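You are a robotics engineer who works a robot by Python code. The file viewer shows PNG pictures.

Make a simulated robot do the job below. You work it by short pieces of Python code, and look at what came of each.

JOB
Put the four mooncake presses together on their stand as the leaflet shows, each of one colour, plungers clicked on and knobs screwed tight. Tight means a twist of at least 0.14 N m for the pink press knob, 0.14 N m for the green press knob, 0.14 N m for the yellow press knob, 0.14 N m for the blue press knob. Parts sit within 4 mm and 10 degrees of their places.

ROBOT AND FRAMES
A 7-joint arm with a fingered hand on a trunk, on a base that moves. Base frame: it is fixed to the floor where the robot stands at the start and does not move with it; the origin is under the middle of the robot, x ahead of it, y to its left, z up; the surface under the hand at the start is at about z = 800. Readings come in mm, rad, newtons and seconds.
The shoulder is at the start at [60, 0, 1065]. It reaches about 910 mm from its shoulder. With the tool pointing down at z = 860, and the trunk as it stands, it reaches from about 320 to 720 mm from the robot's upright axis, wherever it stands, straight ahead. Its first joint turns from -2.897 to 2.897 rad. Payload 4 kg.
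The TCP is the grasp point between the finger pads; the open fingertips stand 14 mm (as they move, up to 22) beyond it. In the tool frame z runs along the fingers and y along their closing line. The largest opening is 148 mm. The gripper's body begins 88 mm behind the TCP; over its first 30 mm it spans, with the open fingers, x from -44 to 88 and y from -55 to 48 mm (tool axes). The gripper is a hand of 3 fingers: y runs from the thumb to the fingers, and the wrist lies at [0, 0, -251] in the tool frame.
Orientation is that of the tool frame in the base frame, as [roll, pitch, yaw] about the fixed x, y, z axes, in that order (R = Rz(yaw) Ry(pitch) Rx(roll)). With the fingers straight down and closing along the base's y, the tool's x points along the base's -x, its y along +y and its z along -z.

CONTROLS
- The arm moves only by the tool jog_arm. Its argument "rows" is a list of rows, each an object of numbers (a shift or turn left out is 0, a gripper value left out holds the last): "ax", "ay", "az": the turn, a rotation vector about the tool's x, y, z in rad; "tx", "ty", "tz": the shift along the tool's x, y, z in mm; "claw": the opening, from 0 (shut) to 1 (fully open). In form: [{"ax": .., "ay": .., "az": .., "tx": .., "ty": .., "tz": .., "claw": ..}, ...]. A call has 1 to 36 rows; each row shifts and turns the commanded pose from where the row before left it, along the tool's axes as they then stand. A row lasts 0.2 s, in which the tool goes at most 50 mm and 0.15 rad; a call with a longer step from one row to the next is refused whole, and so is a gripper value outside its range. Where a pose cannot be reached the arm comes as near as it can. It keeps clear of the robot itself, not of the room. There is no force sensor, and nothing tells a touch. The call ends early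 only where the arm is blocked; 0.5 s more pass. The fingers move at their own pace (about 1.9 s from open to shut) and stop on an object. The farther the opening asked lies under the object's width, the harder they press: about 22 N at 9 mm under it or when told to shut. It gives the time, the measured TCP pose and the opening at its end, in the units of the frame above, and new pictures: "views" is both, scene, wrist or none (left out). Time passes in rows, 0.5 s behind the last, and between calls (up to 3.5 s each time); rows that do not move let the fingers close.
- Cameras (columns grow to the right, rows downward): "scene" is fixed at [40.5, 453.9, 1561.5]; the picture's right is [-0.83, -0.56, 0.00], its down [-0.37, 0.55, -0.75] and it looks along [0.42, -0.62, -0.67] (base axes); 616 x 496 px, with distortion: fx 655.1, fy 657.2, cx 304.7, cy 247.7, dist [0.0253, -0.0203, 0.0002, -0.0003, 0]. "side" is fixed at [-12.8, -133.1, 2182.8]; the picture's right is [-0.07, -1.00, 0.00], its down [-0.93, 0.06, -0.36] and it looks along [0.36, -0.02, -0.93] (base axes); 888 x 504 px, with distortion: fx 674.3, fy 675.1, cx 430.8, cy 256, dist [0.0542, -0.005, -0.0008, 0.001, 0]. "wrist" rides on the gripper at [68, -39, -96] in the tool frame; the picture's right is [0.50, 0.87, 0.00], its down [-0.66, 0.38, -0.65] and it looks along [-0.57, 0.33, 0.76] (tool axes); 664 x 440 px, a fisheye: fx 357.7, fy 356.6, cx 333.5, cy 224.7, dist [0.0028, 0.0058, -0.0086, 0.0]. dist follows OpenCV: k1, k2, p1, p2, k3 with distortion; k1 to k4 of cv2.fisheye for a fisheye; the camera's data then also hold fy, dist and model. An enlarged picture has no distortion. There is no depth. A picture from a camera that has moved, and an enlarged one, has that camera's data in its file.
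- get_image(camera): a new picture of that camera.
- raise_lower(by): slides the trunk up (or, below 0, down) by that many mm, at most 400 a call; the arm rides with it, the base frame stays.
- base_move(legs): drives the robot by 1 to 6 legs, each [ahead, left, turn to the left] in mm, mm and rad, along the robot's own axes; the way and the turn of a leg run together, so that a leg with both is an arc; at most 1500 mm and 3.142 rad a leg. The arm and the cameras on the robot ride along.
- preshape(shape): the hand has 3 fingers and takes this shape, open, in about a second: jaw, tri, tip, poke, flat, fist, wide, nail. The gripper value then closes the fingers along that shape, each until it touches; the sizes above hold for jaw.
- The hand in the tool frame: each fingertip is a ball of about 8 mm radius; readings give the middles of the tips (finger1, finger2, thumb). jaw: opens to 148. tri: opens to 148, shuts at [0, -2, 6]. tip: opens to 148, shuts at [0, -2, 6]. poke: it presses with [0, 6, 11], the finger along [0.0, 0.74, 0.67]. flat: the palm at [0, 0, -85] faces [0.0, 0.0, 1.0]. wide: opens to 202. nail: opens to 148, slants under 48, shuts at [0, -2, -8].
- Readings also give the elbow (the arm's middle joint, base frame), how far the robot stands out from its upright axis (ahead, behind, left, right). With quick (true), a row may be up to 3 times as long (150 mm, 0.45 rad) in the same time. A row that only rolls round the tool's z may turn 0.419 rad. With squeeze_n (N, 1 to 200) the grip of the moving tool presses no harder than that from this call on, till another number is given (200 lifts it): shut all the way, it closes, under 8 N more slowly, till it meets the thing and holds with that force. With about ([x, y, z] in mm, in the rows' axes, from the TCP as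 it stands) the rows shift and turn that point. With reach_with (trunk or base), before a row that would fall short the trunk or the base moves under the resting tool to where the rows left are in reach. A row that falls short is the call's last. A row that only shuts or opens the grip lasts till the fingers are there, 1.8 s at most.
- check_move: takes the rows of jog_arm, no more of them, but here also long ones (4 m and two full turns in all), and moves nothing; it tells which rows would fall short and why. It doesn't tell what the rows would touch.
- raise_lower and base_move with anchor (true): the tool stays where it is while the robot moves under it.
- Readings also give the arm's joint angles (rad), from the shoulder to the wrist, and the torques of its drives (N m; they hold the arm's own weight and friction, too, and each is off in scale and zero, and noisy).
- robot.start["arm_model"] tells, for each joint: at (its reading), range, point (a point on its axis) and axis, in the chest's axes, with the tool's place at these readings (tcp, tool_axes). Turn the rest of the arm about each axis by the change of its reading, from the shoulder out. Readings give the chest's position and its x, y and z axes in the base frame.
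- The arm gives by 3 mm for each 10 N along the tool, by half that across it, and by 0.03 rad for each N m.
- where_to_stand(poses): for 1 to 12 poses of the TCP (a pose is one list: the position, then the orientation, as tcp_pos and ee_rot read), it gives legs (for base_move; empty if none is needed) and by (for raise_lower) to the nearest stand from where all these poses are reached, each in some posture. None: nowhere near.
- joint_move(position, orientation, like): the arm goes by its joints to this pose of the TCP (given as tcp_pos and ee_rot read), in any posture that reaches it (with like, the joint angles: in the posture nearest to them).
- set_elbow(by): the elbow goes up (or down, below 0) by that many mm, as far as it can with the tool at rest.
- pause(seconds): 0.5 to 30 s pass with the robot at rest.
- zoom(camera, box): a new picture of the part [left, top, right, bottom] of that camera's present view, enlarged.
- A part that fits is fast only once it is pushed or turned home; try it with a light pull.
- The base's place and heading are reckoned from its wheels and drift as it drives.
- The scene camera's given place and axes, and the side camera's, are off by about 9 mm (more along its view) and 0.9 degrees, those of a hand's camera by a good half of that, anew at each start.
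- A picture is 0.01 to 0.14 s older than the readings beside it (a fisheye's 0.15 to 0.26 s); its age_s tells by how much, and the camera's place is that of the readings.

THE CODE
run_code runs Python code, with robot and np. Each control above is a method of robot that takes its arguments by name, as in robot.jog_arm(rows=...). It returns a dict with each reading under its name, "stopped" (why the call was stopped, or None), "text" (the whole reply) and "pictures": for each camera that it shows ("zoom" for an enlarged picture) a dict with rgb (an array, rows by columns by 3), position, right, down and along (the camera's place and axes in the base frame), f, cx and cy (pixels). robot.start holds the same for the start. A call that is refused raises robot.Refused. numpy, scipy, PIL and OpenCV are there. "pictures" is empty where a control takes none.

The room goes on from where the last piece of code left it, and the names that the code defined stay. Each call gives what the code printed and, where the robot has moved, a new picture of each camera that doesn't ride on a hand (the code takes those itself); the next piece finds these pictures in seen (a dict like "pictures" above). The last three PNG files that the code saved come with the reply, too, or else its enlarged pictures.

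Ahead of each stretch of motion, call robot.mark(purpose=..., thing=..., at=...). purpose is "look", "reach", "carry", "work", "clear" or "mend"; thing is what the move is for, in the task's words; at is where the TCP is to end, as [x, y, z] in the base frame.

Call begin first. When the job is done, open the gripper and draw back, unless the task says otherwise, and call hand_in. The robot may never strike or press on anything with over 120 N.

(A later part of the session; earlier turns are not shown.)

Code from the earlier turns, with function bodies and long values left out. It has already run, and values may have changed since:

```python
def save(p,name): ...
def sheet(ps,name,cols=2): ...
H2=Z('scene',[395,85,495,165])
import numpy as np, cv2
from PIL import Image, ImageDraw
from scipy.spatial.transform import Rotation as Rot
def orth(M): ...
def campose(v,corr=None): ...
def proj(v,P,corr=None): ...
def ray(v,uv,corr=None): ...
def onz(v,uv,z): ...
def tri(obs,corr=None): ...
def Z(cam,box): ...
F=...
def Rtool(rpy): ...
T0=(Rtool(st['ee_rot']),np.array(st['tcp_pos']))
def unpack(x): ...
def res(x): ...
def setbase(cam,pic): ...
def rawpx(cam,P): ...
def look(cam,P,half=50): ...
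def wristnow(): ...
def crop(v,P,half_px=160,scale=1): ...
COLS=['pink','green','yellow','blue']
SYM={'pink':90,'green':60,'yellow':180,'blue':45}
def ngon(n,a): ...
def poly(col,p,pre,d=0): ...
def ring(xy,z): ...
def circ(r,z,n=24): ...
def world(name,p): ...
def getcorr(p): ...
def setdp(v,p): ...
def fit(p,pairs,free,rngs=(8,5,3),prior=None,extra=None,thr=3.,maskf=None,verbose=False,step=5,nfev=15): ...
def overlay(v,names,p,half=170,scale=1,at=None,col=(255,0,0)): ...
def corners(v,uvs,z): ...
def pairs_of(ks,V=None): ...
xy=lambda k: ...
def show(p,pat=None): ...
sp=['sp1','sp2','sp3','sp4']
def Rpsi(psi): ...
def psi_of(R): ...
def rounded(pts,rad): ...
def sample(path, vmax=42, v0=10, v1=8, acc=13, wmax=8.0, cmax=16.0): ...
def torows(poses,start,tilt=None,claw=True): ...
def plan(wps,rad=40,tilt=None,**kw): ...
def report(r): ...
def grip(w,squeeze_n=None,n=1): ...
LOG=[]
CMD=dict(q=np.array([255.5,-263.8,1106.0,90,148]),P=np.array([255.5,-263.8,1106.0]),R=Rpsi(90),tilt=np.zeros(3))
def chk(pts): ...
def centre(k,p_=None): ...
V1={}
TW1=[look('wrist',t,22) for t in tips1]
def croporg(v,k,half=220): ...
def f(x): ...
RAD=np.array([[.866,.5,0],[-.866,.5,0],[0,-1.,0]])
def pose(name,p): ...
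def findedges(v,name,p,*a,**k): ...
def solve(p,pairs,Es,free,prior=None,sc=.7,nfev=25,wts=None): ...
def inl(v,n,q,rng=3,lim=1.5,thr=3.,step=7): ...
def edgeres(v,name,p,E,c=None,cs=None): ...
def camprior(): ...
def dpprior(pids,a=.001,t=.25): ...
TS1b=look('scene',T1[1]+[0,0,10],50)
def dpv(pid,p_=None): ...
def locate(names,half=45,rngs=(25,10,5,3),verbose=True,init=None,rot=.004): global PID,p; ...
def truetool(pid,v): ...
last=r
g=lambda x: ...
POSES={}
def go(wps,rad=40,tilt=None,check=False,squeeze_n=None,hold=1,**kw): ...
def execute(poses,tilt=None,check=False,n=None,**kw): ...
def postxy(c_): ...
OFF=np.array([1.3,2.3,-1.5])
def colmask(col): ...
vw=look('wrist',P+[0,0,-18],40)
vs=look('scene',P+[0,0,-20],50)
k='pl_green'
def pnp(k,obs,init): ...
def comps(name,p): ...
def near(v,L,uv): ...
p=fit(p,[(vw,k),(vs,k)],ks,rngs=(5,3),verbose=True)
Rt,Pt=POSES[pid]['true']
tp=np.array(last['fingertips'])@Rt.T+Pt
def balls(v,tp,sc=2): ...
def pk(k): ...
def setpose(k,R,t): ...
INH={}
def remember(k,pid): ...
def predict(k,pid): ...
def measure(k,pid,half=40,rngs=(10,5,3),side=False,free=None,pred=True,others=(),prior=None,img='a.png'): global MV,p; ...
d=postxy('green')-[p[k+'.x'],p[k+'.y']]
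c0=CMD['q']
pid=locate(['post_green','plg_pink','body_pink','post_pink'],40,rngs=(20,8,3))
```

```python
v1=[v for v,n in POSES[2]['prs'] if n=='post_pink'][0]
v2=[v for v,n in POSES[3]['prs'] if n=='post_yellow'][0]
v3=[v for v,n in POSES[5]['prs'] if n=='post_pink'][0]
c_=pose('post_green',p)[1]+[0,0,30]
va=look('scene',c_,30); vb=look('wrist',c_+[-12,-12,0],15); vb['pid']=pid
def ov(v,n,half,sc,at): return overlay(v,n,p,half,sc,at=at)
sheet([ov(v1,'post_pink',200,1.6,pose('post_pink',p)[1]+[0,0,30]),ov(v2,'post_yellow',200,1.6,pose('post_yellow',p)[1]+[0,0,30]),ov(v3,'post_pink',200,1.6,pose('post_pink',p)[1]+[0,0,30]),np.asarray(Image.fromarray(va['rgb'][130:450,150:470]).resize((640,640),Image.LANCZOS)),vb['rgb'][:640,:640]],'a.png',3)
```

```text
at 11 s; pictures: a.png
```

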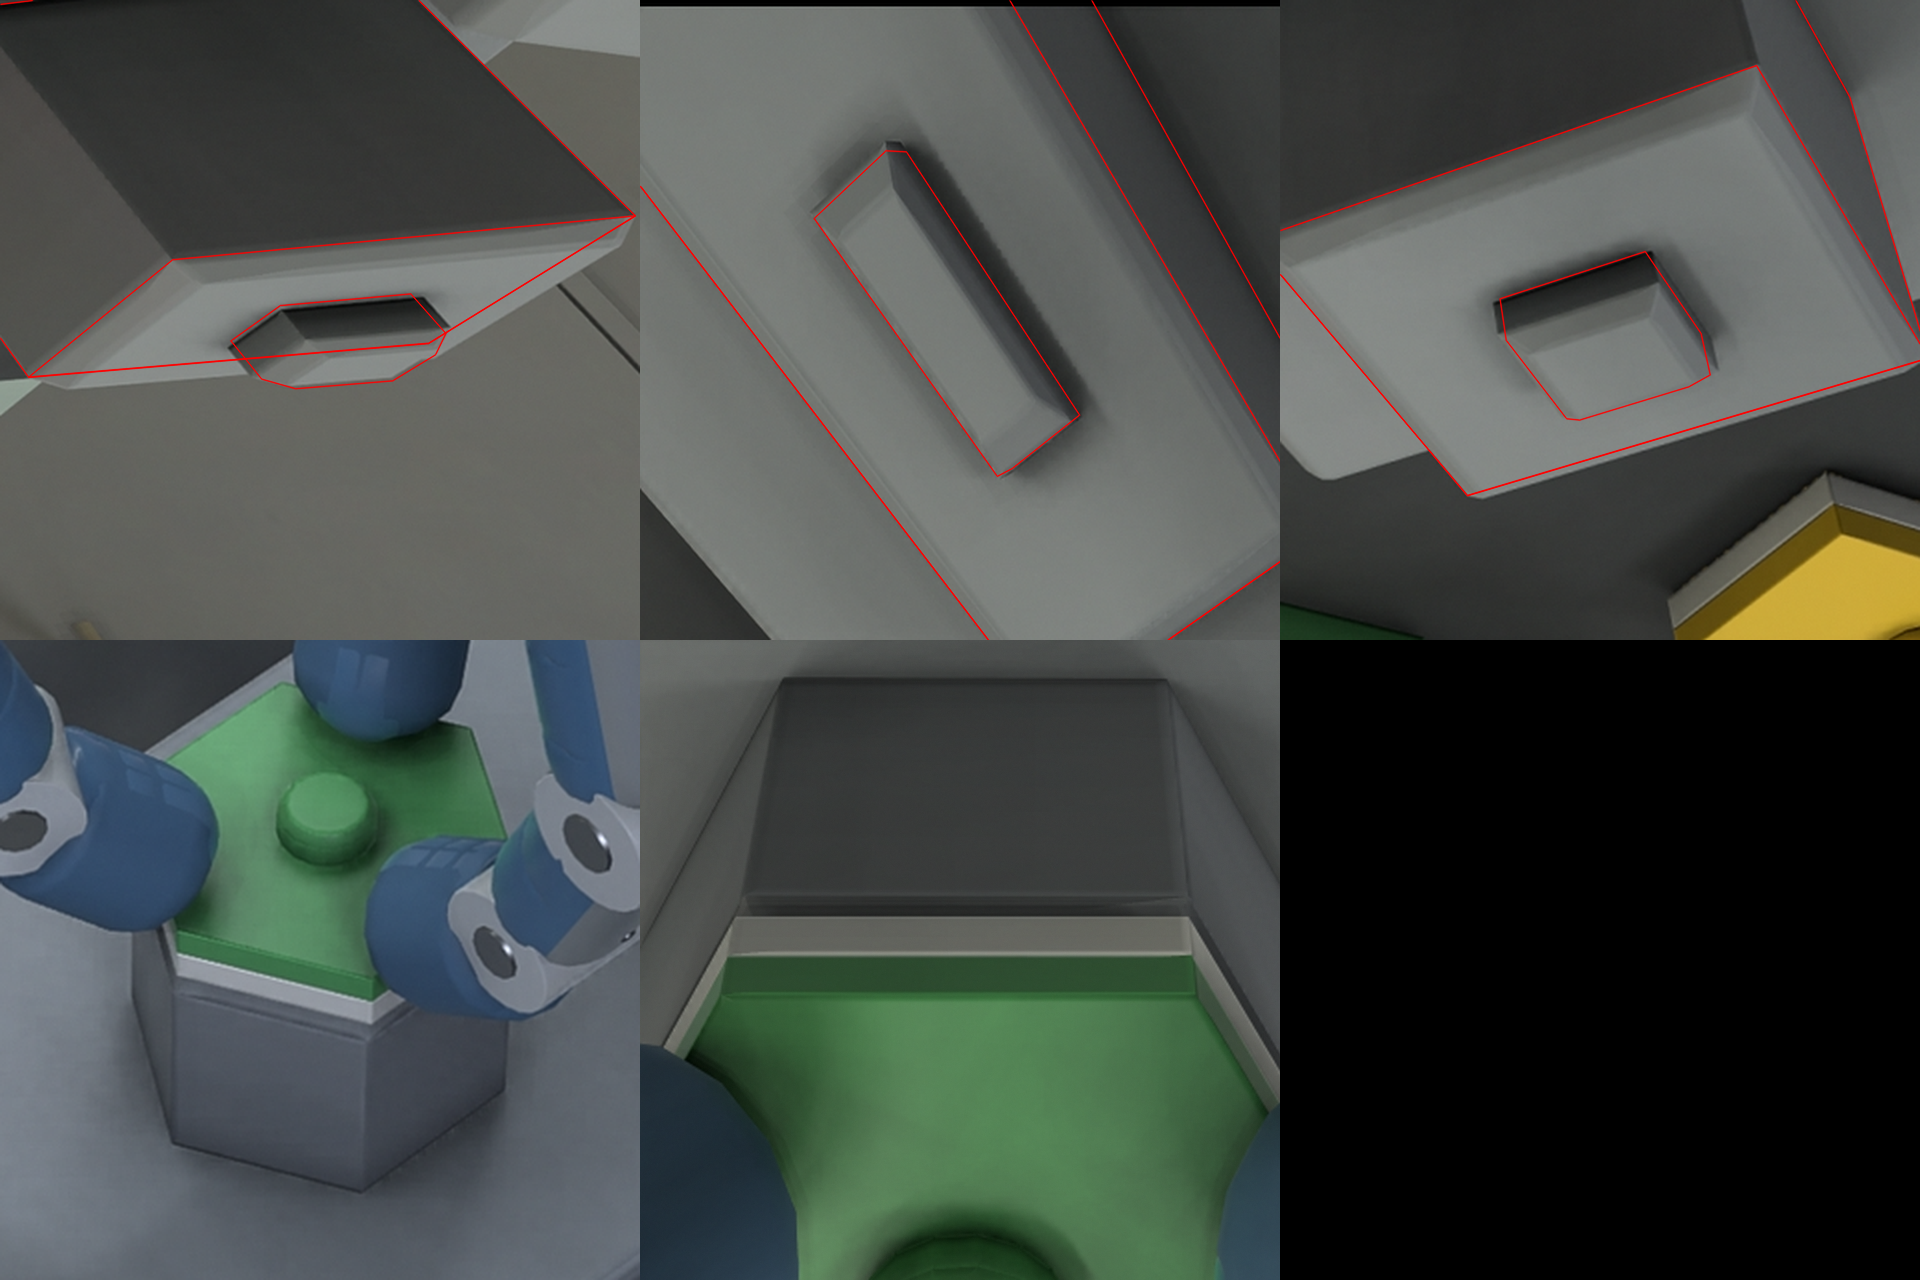

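```python
_comps2=comps
def comps(name,p):
    if name.startswith('post'):
        col=name.split('_')[1]; q=poly(col,p,'p_'); q2=poly(col,p,'p_',-p['c_post2']); h=p['h_post']; k=poly(col,p,'k_'); k2=poly(col,p,'k_',-p['c_key2'])
        return [(np.r_[ring(q,0),ring(q,h-p['c_post']),ring(q2,h)],'f'),(np.r_[ring(q,h-p['c_post']),ring(q2,h)],'f'),(np.r_[ring(k,h),ring(k,h+p['h_key']-p['c_key']),ring(k2,h+p['h_key'])],'f')]
    return _comps2(name,p)
p.update(h_post=30.8,c_post=2.8,c_post2=2.2,h_key=4.,c_key=1.5,c_key2=1.5,k_pink=6.5,k_green=6.5,k_blue=6.5,k_yellow=9.5,k_yellowb=3.8)
prs=[(v1,'post_pink'),(v2,'post_yellow'),(v3,'post_pink')]+pairs_of(['post_'+c_ for c_ in COLS])+[(V1[n][0],n) for n in ('post_blue','post_yellow','post_pink')]
fr=['h_post','c_post','c_post2','h_key','c_key','c_key2']+['k_'+c_ for c_ in COLS+['yellowb']]
p=fit(p,prs,fr,rngs=(6,4,2.5),verbose=True,thr=1.5); print({x:round(p[x],2) for x in fr}); print(p['zmat']+p['h_base']+p['h_post'])
sheet([ov(v1,'post_pink',200,1.6,pose('post_pink',p)[1]+[0,0,30]),ov(v2,'post_yellow',200,1.6,pose('post_yellow',p)[1]+[0,0,30]),ov(v3,'post_pink',200,1.6,pose('post_pink',p)[1]+[0,0,30])],'a.png',3)
```

```text
[('post_pink', 'wrist', 382, 375, 0.1), ('post_yellow', 'wrist', 484, 416, 0.24), ('post_pink', 'wrist', 496, 416, 0.18), ('post_pink', 'scene', 266, 238, 0.45), ('post_pink', 'side', 195, 179, 0.4), ('post_pink', 'wrist', 346, 283, 0.35), ('post_green', 'scene', 221, 141, 0.55), ('post_green', 'side', 159, 128, 0.43), ('post_green', 'wrist', 250, 200, 0.41), ('post_yellow', 'scene', 258, 223, 0.3), ('post_yellow', 'wrist', 412, 330, 0.36), ('post_blue', 'scene', 187, 163, 0.59), ('post_blue', 'wrist', 309, 264, 0.42), ('post_blue', 'side', 135, 116, 0.33), ('post_yellow', 'side', 184, 167, 0.23), ('post_pink',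 'wrist', 333, 284, 0.42)]
{'h_post': np.float64(30.09), 'c_post': np.float64(2.03), 'c_post2': np.float64(2.09), 'h_key': np.float64(4.47), 'c_key': np.float64(1.56), 'c_key2': np.float64(1.62), 'k_pink': np.float64(6.62), 'k_green': np.float64(6.57), 'k_yellow': np.float64(9.28), 'k_blue': np.float64(6.56), 'k_yellowb': np.float64(3.83)}
856.777194200735
at 11 s; pictures: a.png
```

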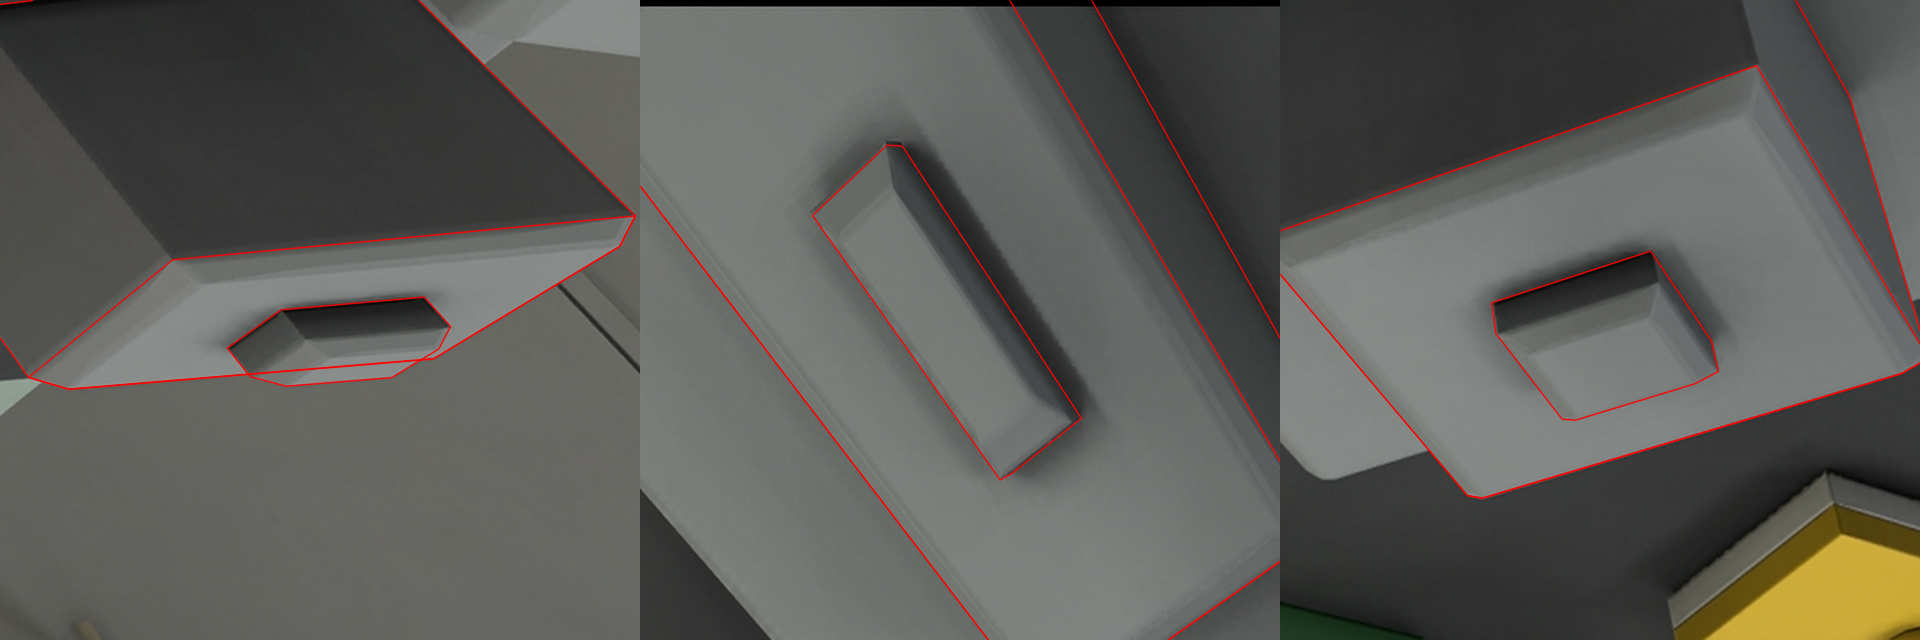

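```python
c0=CMD['q']
robot.mark(purpose='work',thing='green stamp plate',at=[c0[0]+.4,c0[1]+.3,c0[2]-2])
r=go([(c0[0]+.4,c0[1]+.3,c0[2]-2.0)],vmax=1.5,v0=1,v1=1)
pid=locate(['post_green','plg_pink','body_pink','post_pink'],40,rngs=(20,8,3))
measure(k,pid); remember(k,pid); print(postxy('green'),p['zmat']+p['h_base']+p['h_post'])
```

```text
t 11.6 stopped None tcp [363.5, -71.2, 876.3] err [-0.   0.3  2.8] roterr [-0.14 -0.28 -0.24] psi 105.16 w 34.6
   tips [[17.6, 10.1, 4.1], [-17.4, 10.5, 3.9], [0.0, -20.9, 3.9]] q [-0.234, 0.258, -0.504, 2.367, 0.236, 0.557, -2.293] tau [0.44, -5.62, -0.73, -1.84, -0.02, -0.23, -0.06] chest 1065.5
[('post_green', 'wrist', 184, 146, 0.26), ('plg_pink', 'wrist', 255, 212, 0.44), ('body_pink', 'wrist', 286, 285, 0.16), ('post_pink', 'wrist', 490, 460, 0.13)]
pid 6 true [364.1  -70.   876.05] true-read [ 0.6   1.2  -0.25] true-cmd [0.56 1.53 2.55] rot true-cmd [-0.25 -0.23 -0.27]
[('pl_green', 'wrist', 273, 249, 0.31), ('pl_green', 'scene', 156, 122, 0.51)]
pl_green [np.float64(363.59), np.float64(-73.91), np.float64(44.48), np.float64(-0.4), np.float64(0.53), np.float64(-14.28)] bottom z 858.23
in hand [ 1.56 -3.54 17.83]
[364.08319417 -73.51082605] 856.777194200735
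at 12 s; pictures: scene, side, a.png
```

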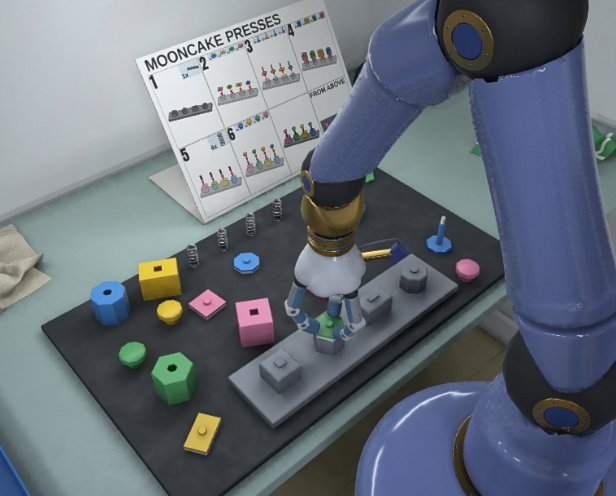

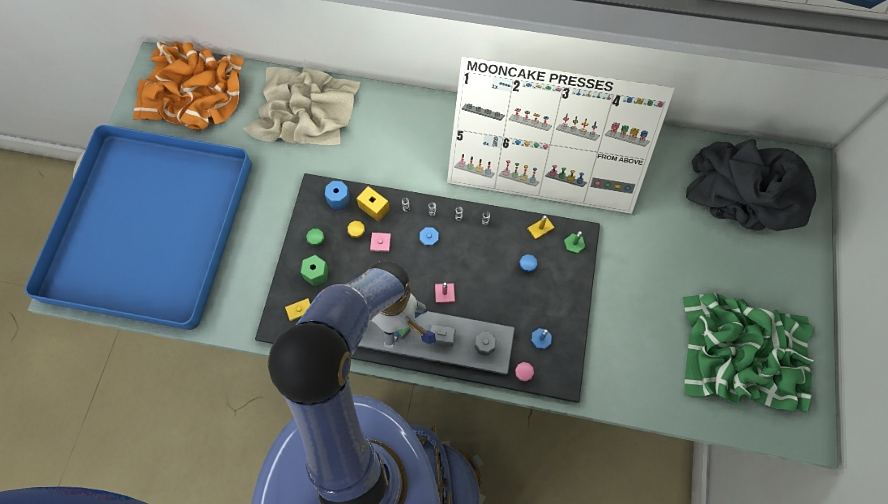

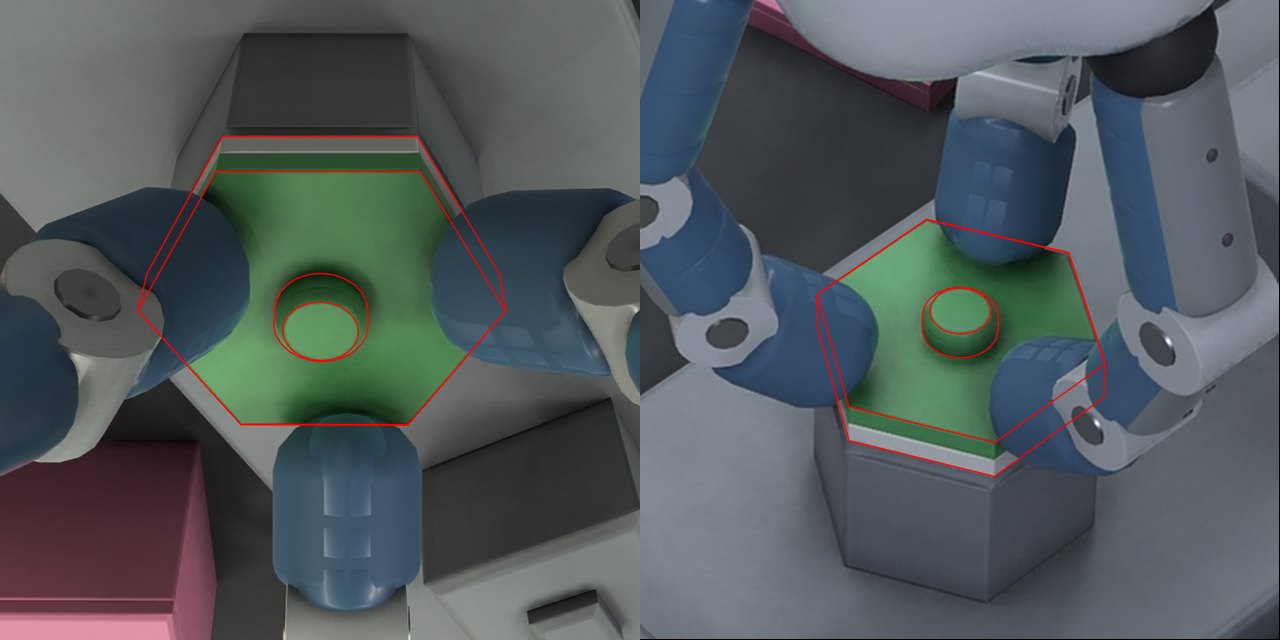

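```python
c0=CMD['q'].copy()
robot.mark(purpose='clear',thing='green stamp plate',at=[c0[0],c0[1],915])
ps=[[c0[0],c0[1],c0[2]+2,c0[3],38],[c0[0],c0[1],c0[2]+3,c0[3],50],[c0[0],c0[1],c0[2]+5,c0[3],58],[c0[0],c0[1],c0[2]+13,c0[3],58],[c0[0],c0[1],c0[2]+28,c0[3],58],[c0[0],c0[1],c0[2]+38,c0[3],58],[c0[0],c0[1],c0[2]+38,c0[3],58]]
r=execute(ps)
pid=locate(['post_green','plg_pink','body_pink','post_pink','post_yellow'],40,rngs=(20,8,3))
measure(k,pid,pred=False); print(postxy('green'),p['zmat']+p['h_base']+p['h_post'])
```

```text
t 13.6 stopped None tcp [363.2, -71.2, 911.2] err [-0.3  0.3 -0.3] roterr [-0.   -0.12 -0.13] psi 105.27 w 58.6
   tips [[32.6, 18.0, 6.1], [-31.9, 17.5, 5.7], [-0.4, -36.7, 5.8]] q [-0.274, 0.157, -0.536, 2.339, 0.131, 0.672, -2.197] tau [1.16, -6.22, -0.96, -3.51, 0.04, -0.2, -0.11] chest 1065.4
[('post_green', 'wrist', 251, 161, 0.53), ('plg_pink', 'wrist', 237, 206, 0.39), ('body_pink', 'wrist', 302, 280, 0.32), ('post_pink', 'wrist', 538, 465, 0.16)]
pid 7 true [363.42 -69.98 909.65] true-read [ 0.22  1.22 -1.55] true-cmd [-0.12  1.55 -1.85] rot true-cmd [-0.15 -0.21 -0.23]
[('pl_green', 'wrist', 451, 390, 0.18), ('pl_green', 'scene', 223, 208, 0.37)]
pl_green [np.float64(363.72), np.float64(-74.21), np.float64(44.47), np.float64(-0.07), np.float64(-0.11), np.float64(-14.49)] bottom z 858.22
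[364.08319417 -73.51082605] 856.777194200735
at 14 s; pictures: scene, side, a.png
```

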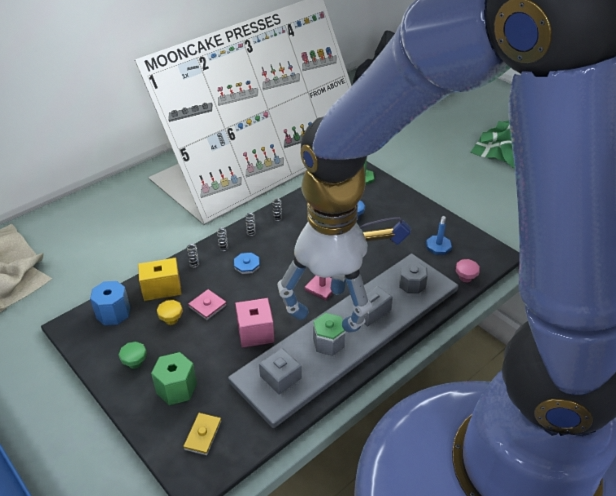

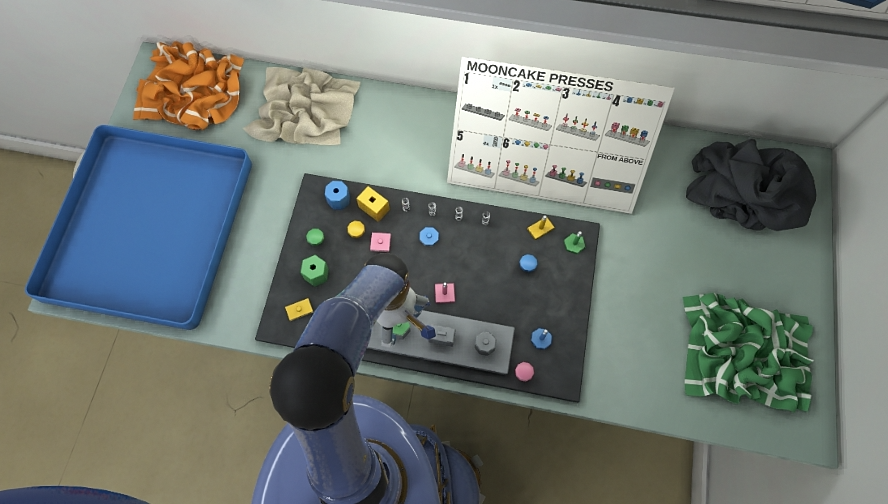

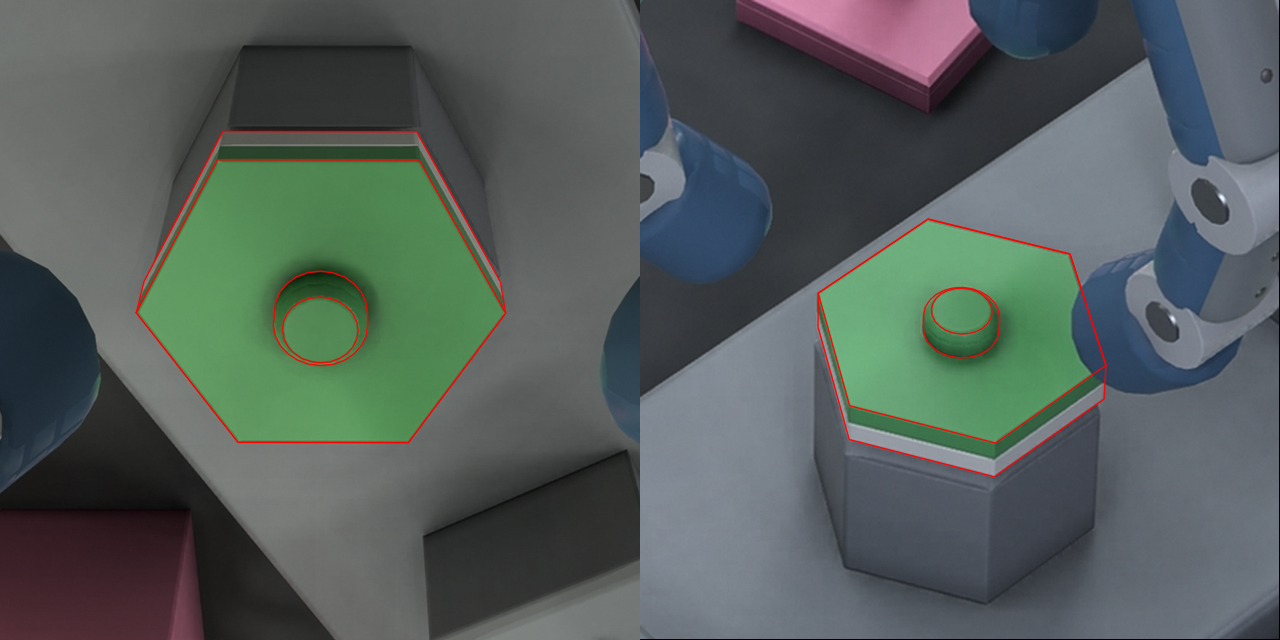

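```python
def capfit(v,uv,Rt,Pt,kf,sgn,d=9.):
    e=Rt@RAD[kf]; t=np.cross(Rt[:,2],e)*sgn; o,dr=ray(v,uv); s=((Pt+t*d-o)@t)/(dr@t); X=o+s*dr-Pt; return round(X@e,1),round(X@Rt[:,2],1)
R1_,P1_=truetool(1,TW1[0])
for kf,sg,uvs in ((1,-1,[(112,227),(148,311)]),(0,1,[(459,251),(431,331)])):
    print('w53',[capfit(TS1b,u,R1_,P1_,kf,sg) for u in uvs])
R3_,P3_=POSES[3]['true']
for kf,sg,uvs in ((1,-1,[(93.5,140),(154.5,221.5)]),(0,1,[(441.5,224),(394,280)])):
    print('w25',[capfit(vs,u,R3_,P3_,kf,sg) for u in uvs])
print('open',[capfit(H2,u,T0[0],T0[1],1,-1) for u in [(879-616,155),(801-616,291)]])
# springs and knobs again
def remap(k):
    p[k+'.x']=352.78+(p[k+'.x']-352.89)*1.0148-(p[k+'.y']+120.8)*0.003; p[k+'.y']=-117.18+(p[k+'.y']+120.8)*1.0148+(p[k+'.x']-352.89)*0.003
for n in sp+['kn_'+c_ for c_ in COLS]: remap(n)
for n in sp: print(n,tri(F[n])[0].round(1),round(p[n+'.x'],1),round(p[n+'.y'],1))
kk=['kn_'+c_ for c_ in COLS]
p.update(r_neck=9.3,z_kn1=17,z_kn2=24.5,r_kn=18.1)
prs=pairs_of(kk)+[(V1['kn_yellow'][0],'kn_yellow'),(V1['kn_blue'][0],'kn_blue')]
_comps3=comps
def comps(name,p):
    if name.startswith('kn'):
        r=p['r_kn']
        return [(np.r_[ring(ngon(10,r),p['z_kn1']),ring(ngon(10,r),p['z_kn2']),ring(ngon(10,r-p['c_kn']),p['z_kn1']-p['c_kn']),ring(ngon(10,r-p['c_kn3']),p['z_kn2']+p['c_kn2'])],'s'),
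                (np.r_[circ(p['r_neck'],0),circ(p['r_neck'],p['z_kn1'])],'f')]
    return _comps3(name,p)
p.update(c_kn2=2.,c_kn3=2.)
p=fit(p,prs,sum([xy(n) for n in kk],[])+['z_kn1','z_kn2','r_kn','c_kn','c_kn2','c_kn3','r_neck'],rngs=(10,6,3),verbose=True,prior={'c_kn':(2,1),'c_kn2':(2,1),'c_kn3':(2,1)})
show(p,['kn','neck'])
sheet([overlay(v,n,p,170) for v,n in prs],'a.png',5)
```

```text
w53 [(np.float64(56.4), np.float64(-44.9)), (np.float64(47.6), np.float64(-12.8))]
w53 [(np.float64(60.6), np.float64(-46.7)), (np.float64(52.0), np.float64(-14.8))]
w25 [(np.float64(49.8), np.float64(-40.0)), (np.float64(36.1), np.float64(-9.7))]
w25 [(np.float64(53.5), np.float64(-42.5)), (np.float64(40.3), np.float64(-12.6))]
open [(np.float64(67.1), np.float64(-49.2)), (np.float64(78.7), np.float64(-17.4))]
sp1 [ 646.9 -100.6  852. ] 646.7 -101.4
sp2 [ 632.  -158.6  852.2] 631.9 -159.4
sp3 [ 616.7 -216.4  853.4] 617.1 -217.7
sp4 [ 601.7 -274.7  852.6] 601.7 -275.8
[('kn_pink', 'scene', 76, 74, 0.42), ('kn_pink', 'side', 52, 52, 0.22), ('kn_pink', 'wrist', 150, 150, 0.15), ('kn_green', 'scene', 88, 88, 0.23), ('kn_green', 'side', 46, 46, 0.1), ('kn_green', 'wrist', 80, 68, 0.31), ('kn_yellow', 'scene', 81, 80, 0.34), ('kn_yellow', 'side', 46, 46, 0.1), ('kn_yellow', 'wrist', 82, 76, 0.32), ('kn_blue', 'scene', 65, 61, 0.22), ('kn_blue', 'wrist', 125, 122, 0.29), ('kn_yellow', 'wrist', 131, 84, 0.77), ('kn_blue', 'side', 48, 48, 0.32)]
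{'r_kn': 17.99, 'z_kn1': 15.64, 'z_kn2': 23.6, 'c_kn': -0.1, 'r_neck': 10.48, 'kn_green.x': 581.31, 'kn_green.y': 101.71, 'kn_green.yaw': -6.26, 'kn_yellow.x': 594.13, 'kn_yellow.y': 11.99, 'kn_yellow.yaw': 22.77, 'kn_blue.x': 490.37, 'kn_blue.y': -356.36, 'kn_blue.yaw': 18.41, 'kn_pink.x': 258.35, 'kn_pink.y': -322.07, 'kn_pink.yaw': 20.36, 'c_kn2': 1.8, 'c_kn3': 1.84}
at 14 s; pictures: a.png
```

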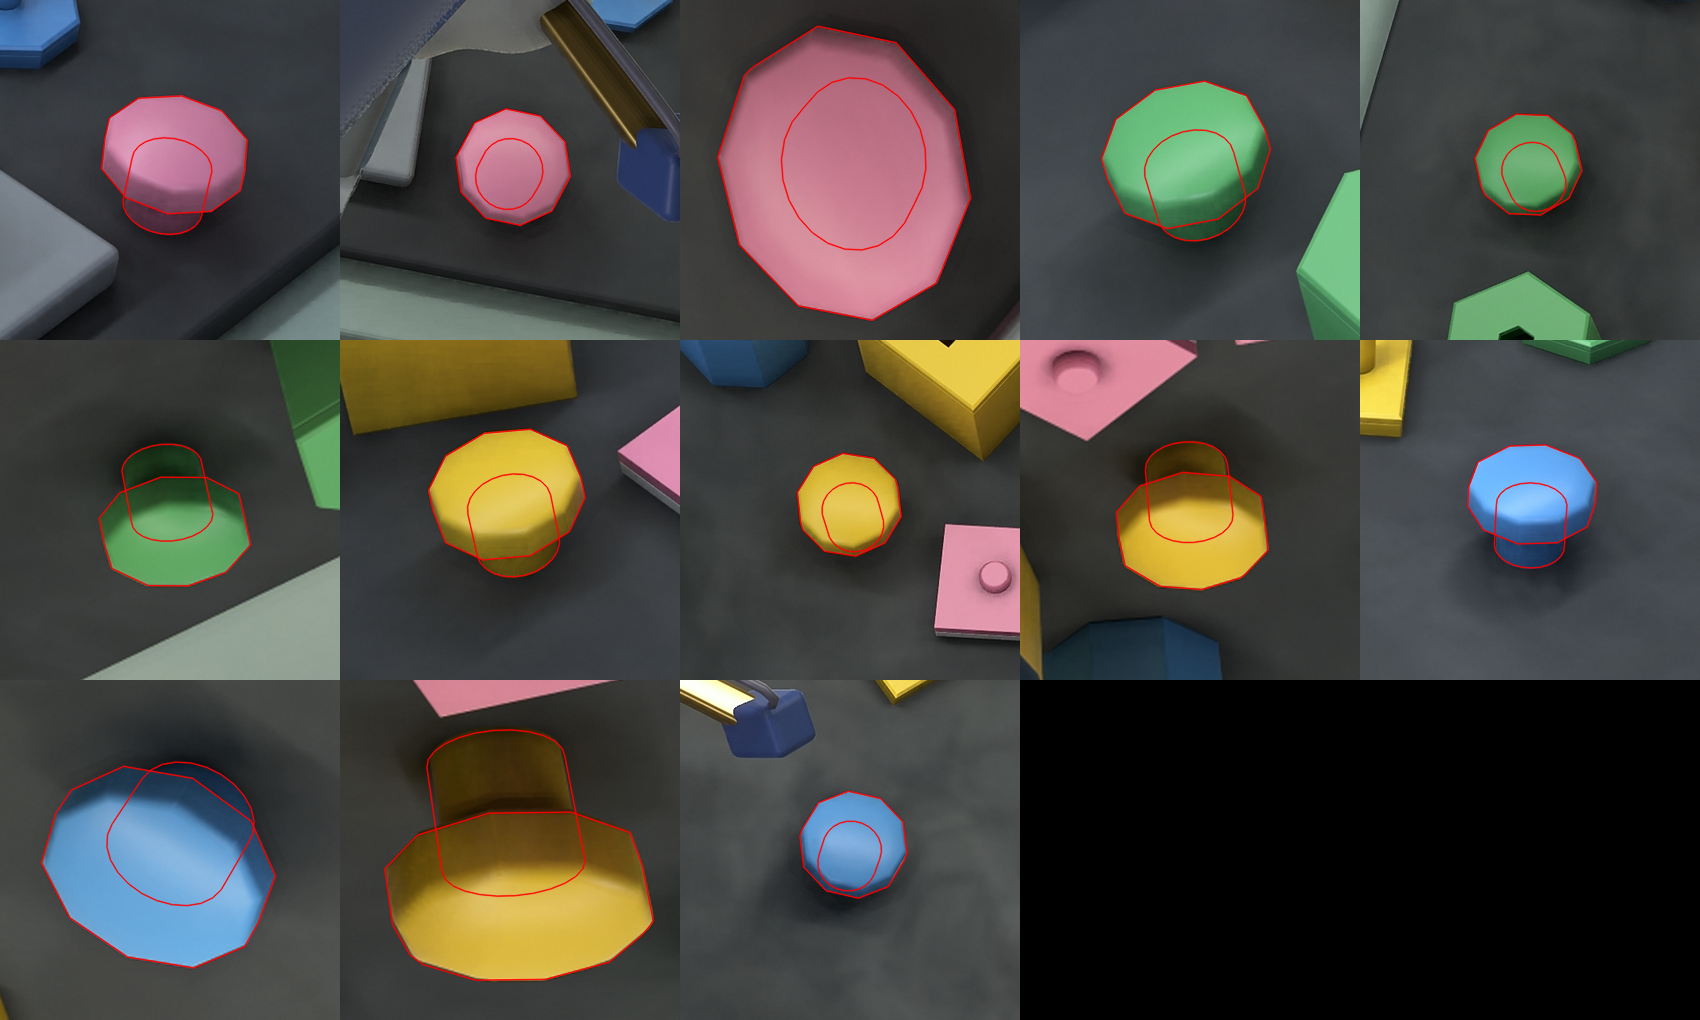

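```python
def handspheres(w):
    rt=w/2+8
    f=lambda a:np.interp(rt,[8,20,32,50,82],a)
    tip=np.array([rt+2.5,3.5]); dip=np.array([f([26,38,50,62,79]),f([-8,-11,-13.8,-16,-17.4])]); pip=np.array([f([43,51,58.5,63,67]),f([-37,-41,-46,-48,-49])]); mcp=np.array([38,-88.])
    S=[]
    for a,b,ra,rb,n in ((tip,dip,10.3,10.5,4),(dip,pip,10.5,12,5),(pip,mcp,12,11,5)):
        for t in np.linspace(0,1,n): 
            q=a+(b-a)*t
            for e in RAD: S.append([e[0]*q[0],e[1]*q[0],q[1],ra+(rb-ra)*t])
    S.append([68,-39,-104,20]); S.append([0,0,-128,45])
    return np.array(S)
def solids(n):
    kind,col=(n.split('_')+[''])[:2]; R,t=pose(n,p); c=lambda r:circ(r,0,12)[:,:2]
    if kind=='pl': L=[(poly(col,p,'a_'),0,8.1),(c(6),8,12.5)]
    elif kind=='plg': L=[(poly(col,p,'g_'),0,7.2),(c(5.2),7,64.2)]
    elif kind=='body': L=[(poly(col,p,'b_'),0,45.3)]
    elif kind=='post': L=[(poly(col,p,'p_'),0,30.1),(poly(col,p,'k_'),30,34.6)]
    elif kind=='kn': L=[(c(10.5),0,15.6),(ngon(10,18),15.6,25.6)]
    else: L=[(c(7.8),0,38.5)]
    return [((ring(q,0)@R.T+t)[:,:2],t[2]+a,t[2]+b) for q,a,b in L]
ALL=[a+'_'+c_ for a in ('pl','plg','body','post','kn') for c_ in COLS]+sp
def standsolid():
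    R=Rot.from_euler('z',p['stand.yaw'],degrees=True).as_matrix()[:2,:2]
    return (np.array([[197,50],[-197,50],[-197,-50],[197,-50]])@R.T+[p['stand.x'],p['stand.y']],p['zmat'],p['zmat']+13)
def sdist(S,sol):
    q,a,b=sol; c=q.astype(np.float32)
    d2=np.array([-cv2.pointPolygonTest(c,(float(x),float(y)),True) for x,y in S[:,:2]]); dz=np.maximum(a-S[:,2],S[:,2]-b)
    d=np.where((d2>0)&(dz>0),np.hypot(d2,dz),np.maximum(d2,dz)); return (d-S[:,3]).min()
def clearance(q,skip=(),held=None,top=2):
    S=handspheres(q[4] if q[4]>0 else 10)
    if held is not None: S=np.r_[S,held]
    R=Rpsi(q[3]); S=np.c_[S[:,:3]@R.T+np.array(q[:3]),S[:,3]]; out=[]
    for n in ALL:
        if n in skip or np.linalg.norm(pose(n,p)[1][:2]-q[:2])>170: continue
        out.append((round(min(sdist(S,s) for s in solids(n)),1),n))
    out.append((round(sdist(S,standsolid()),1),'stand'))
    return [(float(a),b) for a,b in sorted(out)[:top]]
for n,w_,ys in (('pl_blue',54,[-5.1+45*i for i in range(-2,4)]),('pl_pink',58,[-7.26+90*i for i in range(-1,3)]),('pl_yellow',56,[108.95-90*i for i in range(4)])):
    for y in ys: print(n,round(y,1),clearance(np.array([p[n+'.x'],p[n+'.y'],827.3,y,w_]),skip=[n]))
```

```text
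pl_blue -95.1 [(5.8, 'sp2'), (19.6, 'sp3')]
pl_blue -50.1 [(3.6, 'sp2'), (22.6, 'sp1')]
pl_blue -5.1 [(10.6, 'sp3'), (23.3, 'sp1')]
pl_blue 39.9 [(-7.7, 'sp2'), (30.3, 'pl_pink')]
pl_blue 84.9 [(14.4, 'sp1'), (17.5, 'sp2')]
pl_blue 129.9 [(10.7, 'sp3'), (19.7, 'sp2')]
pl_pink -97.3 [(-7.0, 'kn_yellow'), (10.1, 'body_pink')]
pl_pink -7.3 [(-14.0, 'kn_yellow'), (-4.0, 'body_pink')]
pl_pink 82.7 [(0.1, 'body_yellow'), (7.7, 'kn_yellow')]
pl_pink 172.7 [(-6.7, 'body_yellow'), (17.5, 'kn_yellow')]
pl_yellow 109.0 [(16.9, 'stand'), (27.2, 'body_green')]
pl_yellow 19.0 [(-1.1, 'body_green'), (30.3, 'stand')]
pl_yellow -71.0 [(-1.3, 'body_green'), (14.3, 'stand')]
pl_yellow -161.1 [(10.2, 'stand'), (20.6, 'body_green')]
at 14 s; pictures: none, as the robot has not moved
```

```python
def pathclear(wps,rad=40,skip=(),held=None,**kw):
    pts=[CMD['q']]
    for w in wps:
        w=list(w)+[None]*(5-len(w)); pts.append(np.array([pts[-1][j] if w[j] is None else w[j] for j in range(5)],float))
    pa=rounded(pts,rad); d=np.r_[0,np.cumsum(np.linalg.norm(np.diff(pa[:,:4],axis=0),axis=1))]
    best={}
    for s in np.linspace(0,d[-1],int(d[-1]/6)+2):
        q=np.array([np.interp(s,d,pa[:,j]) for j in range(5)]); q[:3]+=OFF
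        for a,n in clearance(q,skip,held,top=3):
            if a<best.get(n,(99,))[0]: best[n]=(a,q[:3].round(0).tolist())
    return sorted([(v_[0],n,v_[1]) for n,v_ in best.items()])[:4]
OFF=np.array([1.0,2.0,-1.5])
k='pl_blue'; t_=np.array([p[k+'.x'],p[k+'.y']])-OFF[:2]
wp=[(*t_,905,85.1,54),(*t_,828.8)]
print(pathclear(wp,45))
robot.mark(purpose='reach',thing='blue stamp plate',at=[*t_,828.8])
r=go(wp,45,v1=4,acc=11)
pid=locate(['pl_blue','pl_pink','body_yellow','kn_yellow'],35,rngs=(20,8,3))
print(p[k+'.x'],p[k+'.y'])
P=CMD['P']; sheet([look('scene',P+[0,0,-5],50),look('wrist',P+[0,0,-8],45)],'a.png')
```

```text
[(5.5, 'pl_blue', [573.0, -147.0, 827.0]), (14.3, 'sp1', [573.0, -147.0, 827.0]), (17.7, 'sp2', [573.0, -147.0, 845.0]), (24.2, 'pl_green', [409.0, -86.0, 909.0])]
t 16.1 stopped None tcp [571.3, -149.4, 828.6] err [-0.4  0.1 -0.2] roterr [ 0.03 -0.06  0.11] psi 85.21 w 53.9
   tips [[29.0, 18.2, 5.3], [-31.1, 17.9, 5.1], [-0.1, -34.9, 5.7]] q [-0.026, 0.866, -0.471, 1.506, 0.468, 0.88, -2.089] tau [0.06, -13.69, -3.12, -3.68, 0.05, -0.26, -0.02] chest 1065.8
[('pl_blue', 'wrist', 472, 402, 0.12), ('pl_pink', 'wrist', 147, 116, 0.39), ('body_yellow', 'wrist', 197, 185, 0.16), ('kn_yellow', 'wrist', 22, 16, 0.28)]
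pid 8 true [ 572.52 -147.05  827.96] true-read [ 1.22  2.35 -0.64] true-cmd [ 0.79  2.43 -0.84] rot true-cmd [0.01 0.07 0.06]
572.7266618948873 -147.47259285384544
at 16 s; pictures: scene, side, a.png
```

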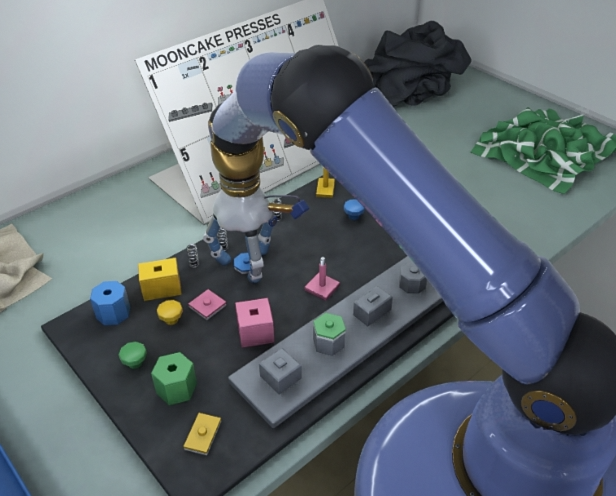

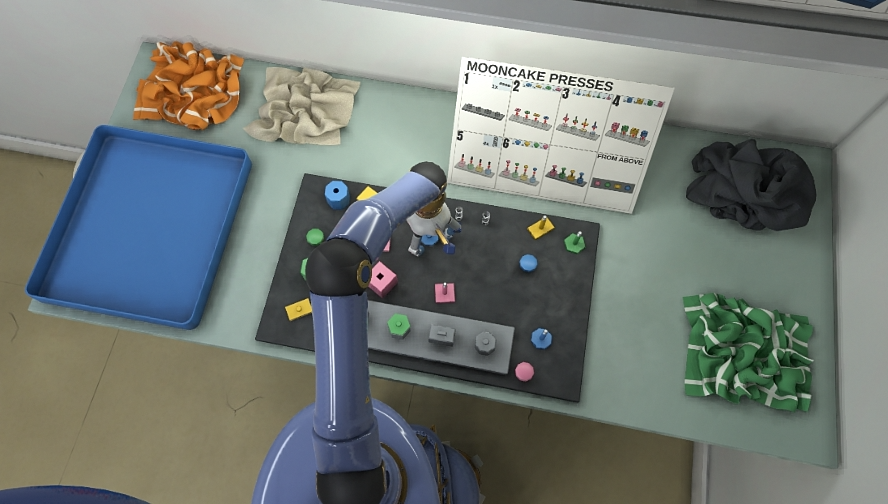

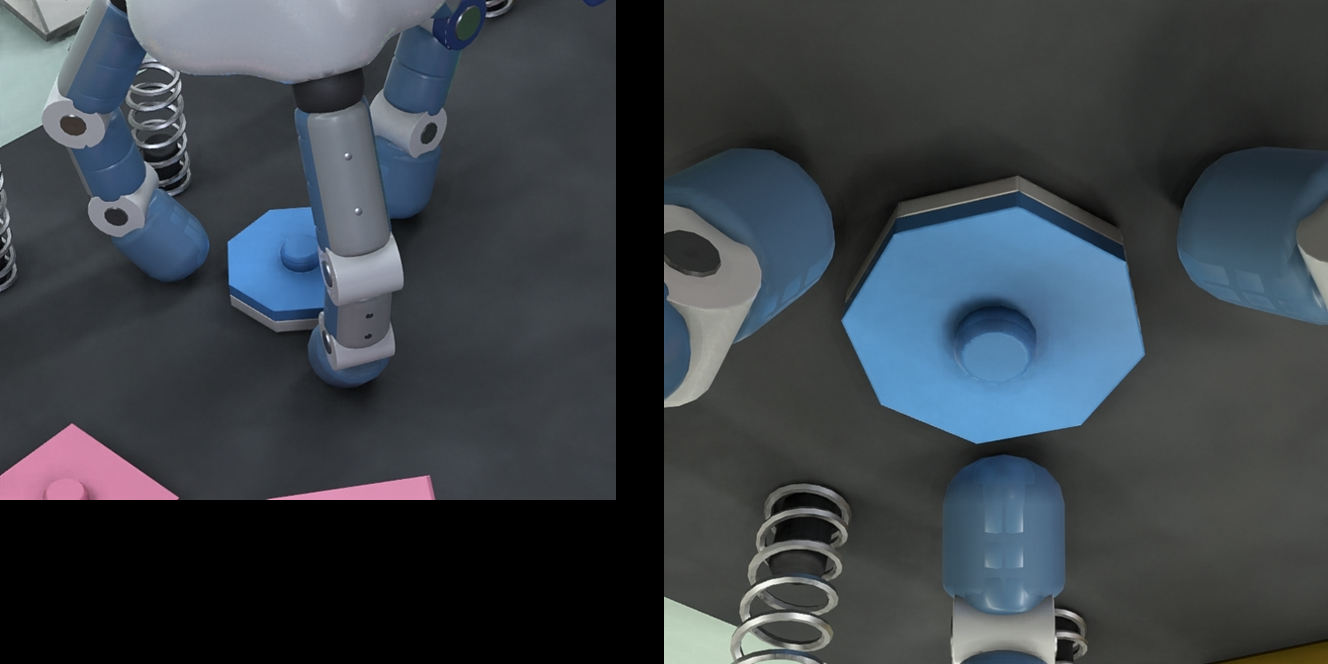

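```python
def closeon(dz=0.,sq=5,d=(0,0),dpsi=0):
    q=CMD['q'].copy(); q[2]+=dz; q[:2]+=d; q[3]+=dpsi
    rows,end=torows([q],(CMD['P'],CMD['R']),[CMD['tilt']],claw=False) if (dz or d[0] or d[1] or dpsi) else ([],(CMD['P'],CMD['R']))
    r=robot.jog_arm(rows=rows+[{'claw':0.}],squeeze_n=sq); q[4]=0
    CMD.update(q=q,P=end[0],R=end[1]); LOG.append((dict(CMD),r)); globals()['last']=r; report(r); return r
r=closeon(-1.3,5)
pid=locate(['pl_pink','body_yellow','kn_yellow','body_blue'],35,rngs=(20,8,3))
p[k+'.dz']=0
measure(k,pid,pred=False,rngs=(16,8,3)); remember(k,pid)
```

```text
t 17.6 stopped None tcp [570.7, -148.5, 826.6] err [-1.   1.  -0.9] roterr [ 0.09 -0.06  0.11] psi 85.21 w 37.9
   tips [[22.8, 14.6, 5.8], [-24.4, 14.2, 6.0], [0.1, -26.9, 5.6]] q [-0.026, 0.867, -0.471, 1.504, 0.468, 0.88, -2.089] tau [1.08, -13.65, -3.66, -3.36, -0.08, -0.21, -0.12] chest 1065.7
[('pl_pink', 'wrist', 142, 123, 0.26), ('body_yellow', 'wrist', 197, 184, 0.13), ('kn_yellow', 'wrist', 46, 39, 0.48), ('body_blue', 'wrist', 32, 13, 1.36)]
pid 9 true [ 572.12 -146.96  826.65] true-read [1.42 1.54 0.05] true-cmd [ 0.39  2.52 -0.85] rot true-cmd [0.13 0.01 0.1 ]
[('pl_blue', 'wrist', 363, 330, 0.26), ('pl_blue', 'scene', 122, 105, 0.36)]
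pl_blue [np.float64(572.2), np.float64(-147.28), np.float64(-0.17), np.float64(0.05), np.float64(0.07), np.float64(-5.52)] bottom z 813.58
in hand [-0.12 -0.34 13.07]
at 18 s; pictures: scene, side, a.png
```

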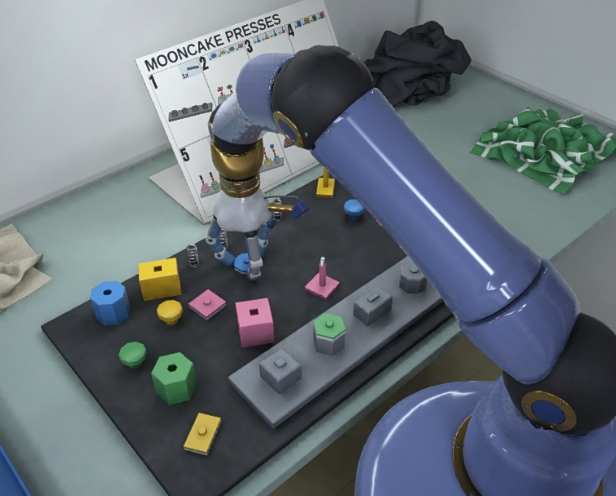

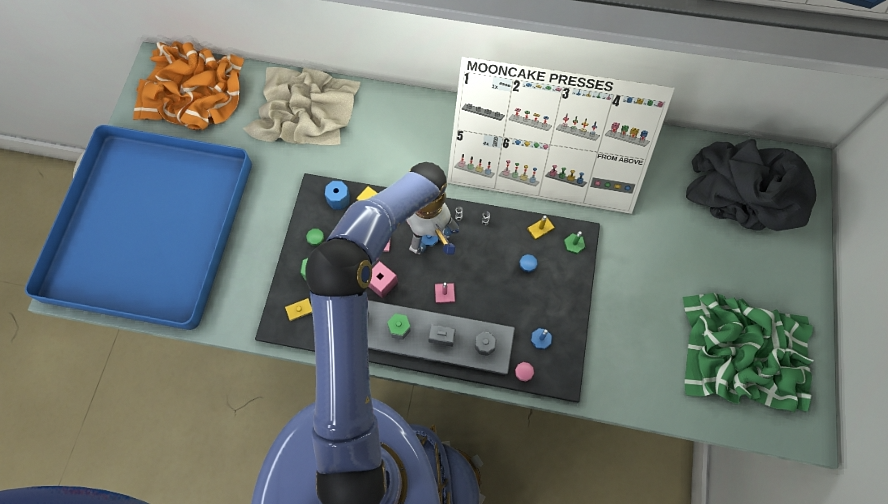

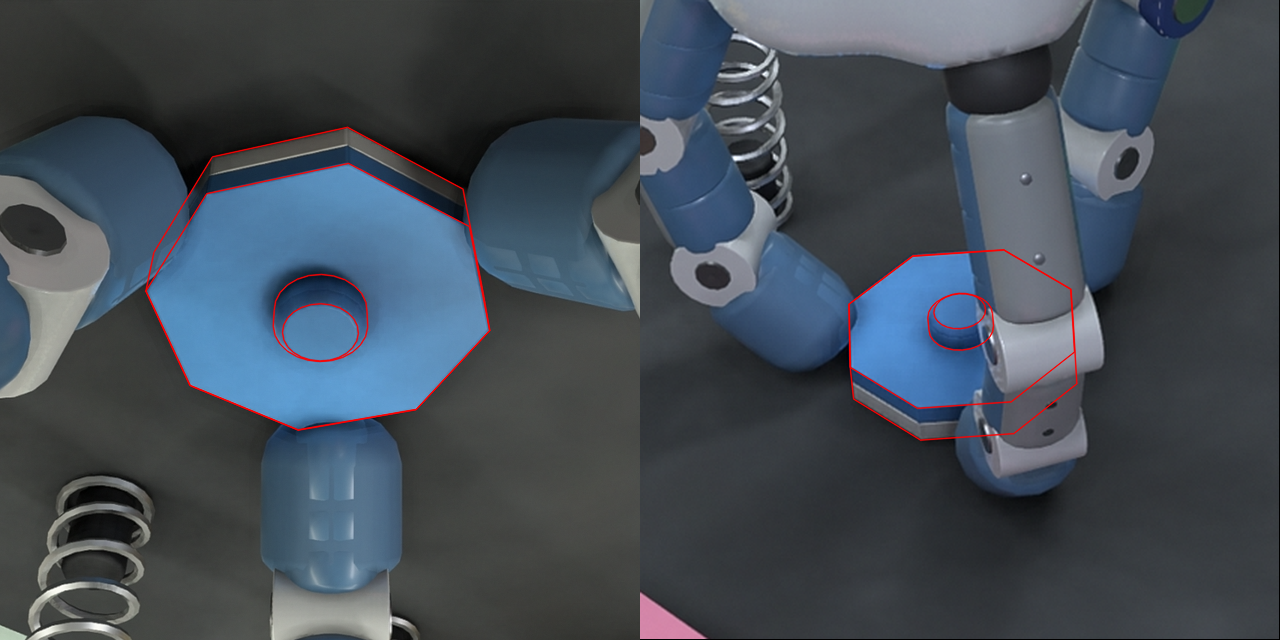

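```python
def target_cmd(k,xy_,zbot,yaw,off=None):
    """commanded pose that puts the held part k there"""
    Rk,tk=INH[k]; Rp=Rot.from_euler('z',yaw,degrees=True).as_matrix()
    psi=psi_of(Rp@Rk.T); R=Rpsi(psi); P=np.r_[xy_,zbot]-R@tk-(OFF if off is None else off)
    return np.r_[P,psi]
def nearyaw(col,yaw,want=0):
    base=p['stand.yaw']+(30 if col=='green' else 0); s=SYM[col]; return base+np.round((yaw+want-base)/s)*s
def lift_go(wps,rad=35,pre=(3,9,17),hold=1,squeeze_n=None,tilt=None,**kw):
    q0=CMD['q'].copy(); first=[q0+[0,0,h,0,0] for h in pre]; CMD['q']=first[-1]
    ps=plan(wps,rad,v0=16,**kw); CMD['q']=q0; ps=np.r_[first,ps]; n=len(ps)
    ex={} if squeeze_n is None else dict(squeeze_n=squeeze_n)
    return execute(np.r_[ps,np.repeat(ps[-1:],hold,0)],n=n,tilt=tilt,**ex)
OFF=np.array([0.8,2.0,-0.3])
T=target_cmd(k,postxy('blue'),869.5,nearyaw('blue',p[k+'.yaw'])); print(T)
c0=CMD['q']; wp=[(c0[0],c0[1],915),(T[0],T[1],915,T[3]),tuple(T)]
print(pathclear(wp,35,skip=[k],held=np.array([[0,0,0,22.]])))
robot.mark(purpose='carry',thing='blue stamp plate',at=[T[0],T[1],T[2]-11])
r=lift_go(wp,35,v1=5)
pid=locate(['post_blue','post_yellow','plg_pink','kn_blue','plg_blue','pl_green'],40,rngs=(20,8,3))
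measure(k,pid,rngs=(20,10,5,3)); remember(k,pid); print(postxy('blue'))
```

```text
[ 318.04066191 -249.84419928  882.86833774   76.21271678]
[(-0.7, 'post_blue', [319.0, -248.0, 883.0]), (17.8, 'sp2', [573.0, -147.0, 827.0]), (19.6, 'plg_pink', [449.0, -196.0, 915.0]), (24.6, 'sp1', [573.0, -147.0, 827.0])]
t 20.8 stopped None tcp [316.9, -249.0, 884.7] err [-1.1  0.8  1.8] roterr [0.01 0.18 0.  ] psi 76.22 w 37.6
   tips [[22.8, 12.7, 6.0], [-22.7, 13.9, 5.6], [0.1, -26.9, 5.6]] q [0.168, 0.386, -0.682, 2.196, 0.38, 0.679, -2.445] tau [0.34, -8.64, -2.55, -3.39, -0.1, -0.16, -0.03] chest 1065.3
[('post_blue', 'wrist', 179, 155, 0.43), ('post_yellow', 'wrist', 180, 107, 0.89), ('plg_pink', 'wrist', 213, 158, 0.58), ('kn_blue', 'wrist', 0, 0, None), ('plg_blue', 'wrist', 190, 173, 0.27), ('pl_green', 'wrist', 151, 120, 0.16)]
pid 10 true [ 319.18 -249.23  884.81] true-read [ 2.28 -0.23  0.11] true-cmd [1.14 0.61 1.94] rot true-cmd [-0.07  0.32 -0.01]
[('pl_blue', 'wrist', 329, 261, 0.22), ('pl_blue', 'scene', 157, 135, 0.48)]
pl_blue [np.float64(318.46), np.float64(-249.19), np.float64(57.91), np.float64(1.92), np.float64(0.95), np.float64(-13.48)] bottom z 871.66
in hand [ 0.64 -0.1  13.15]
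[ 318.87133654 -248.20495547]
at 21 s; pictures: scene, side, a.png
```

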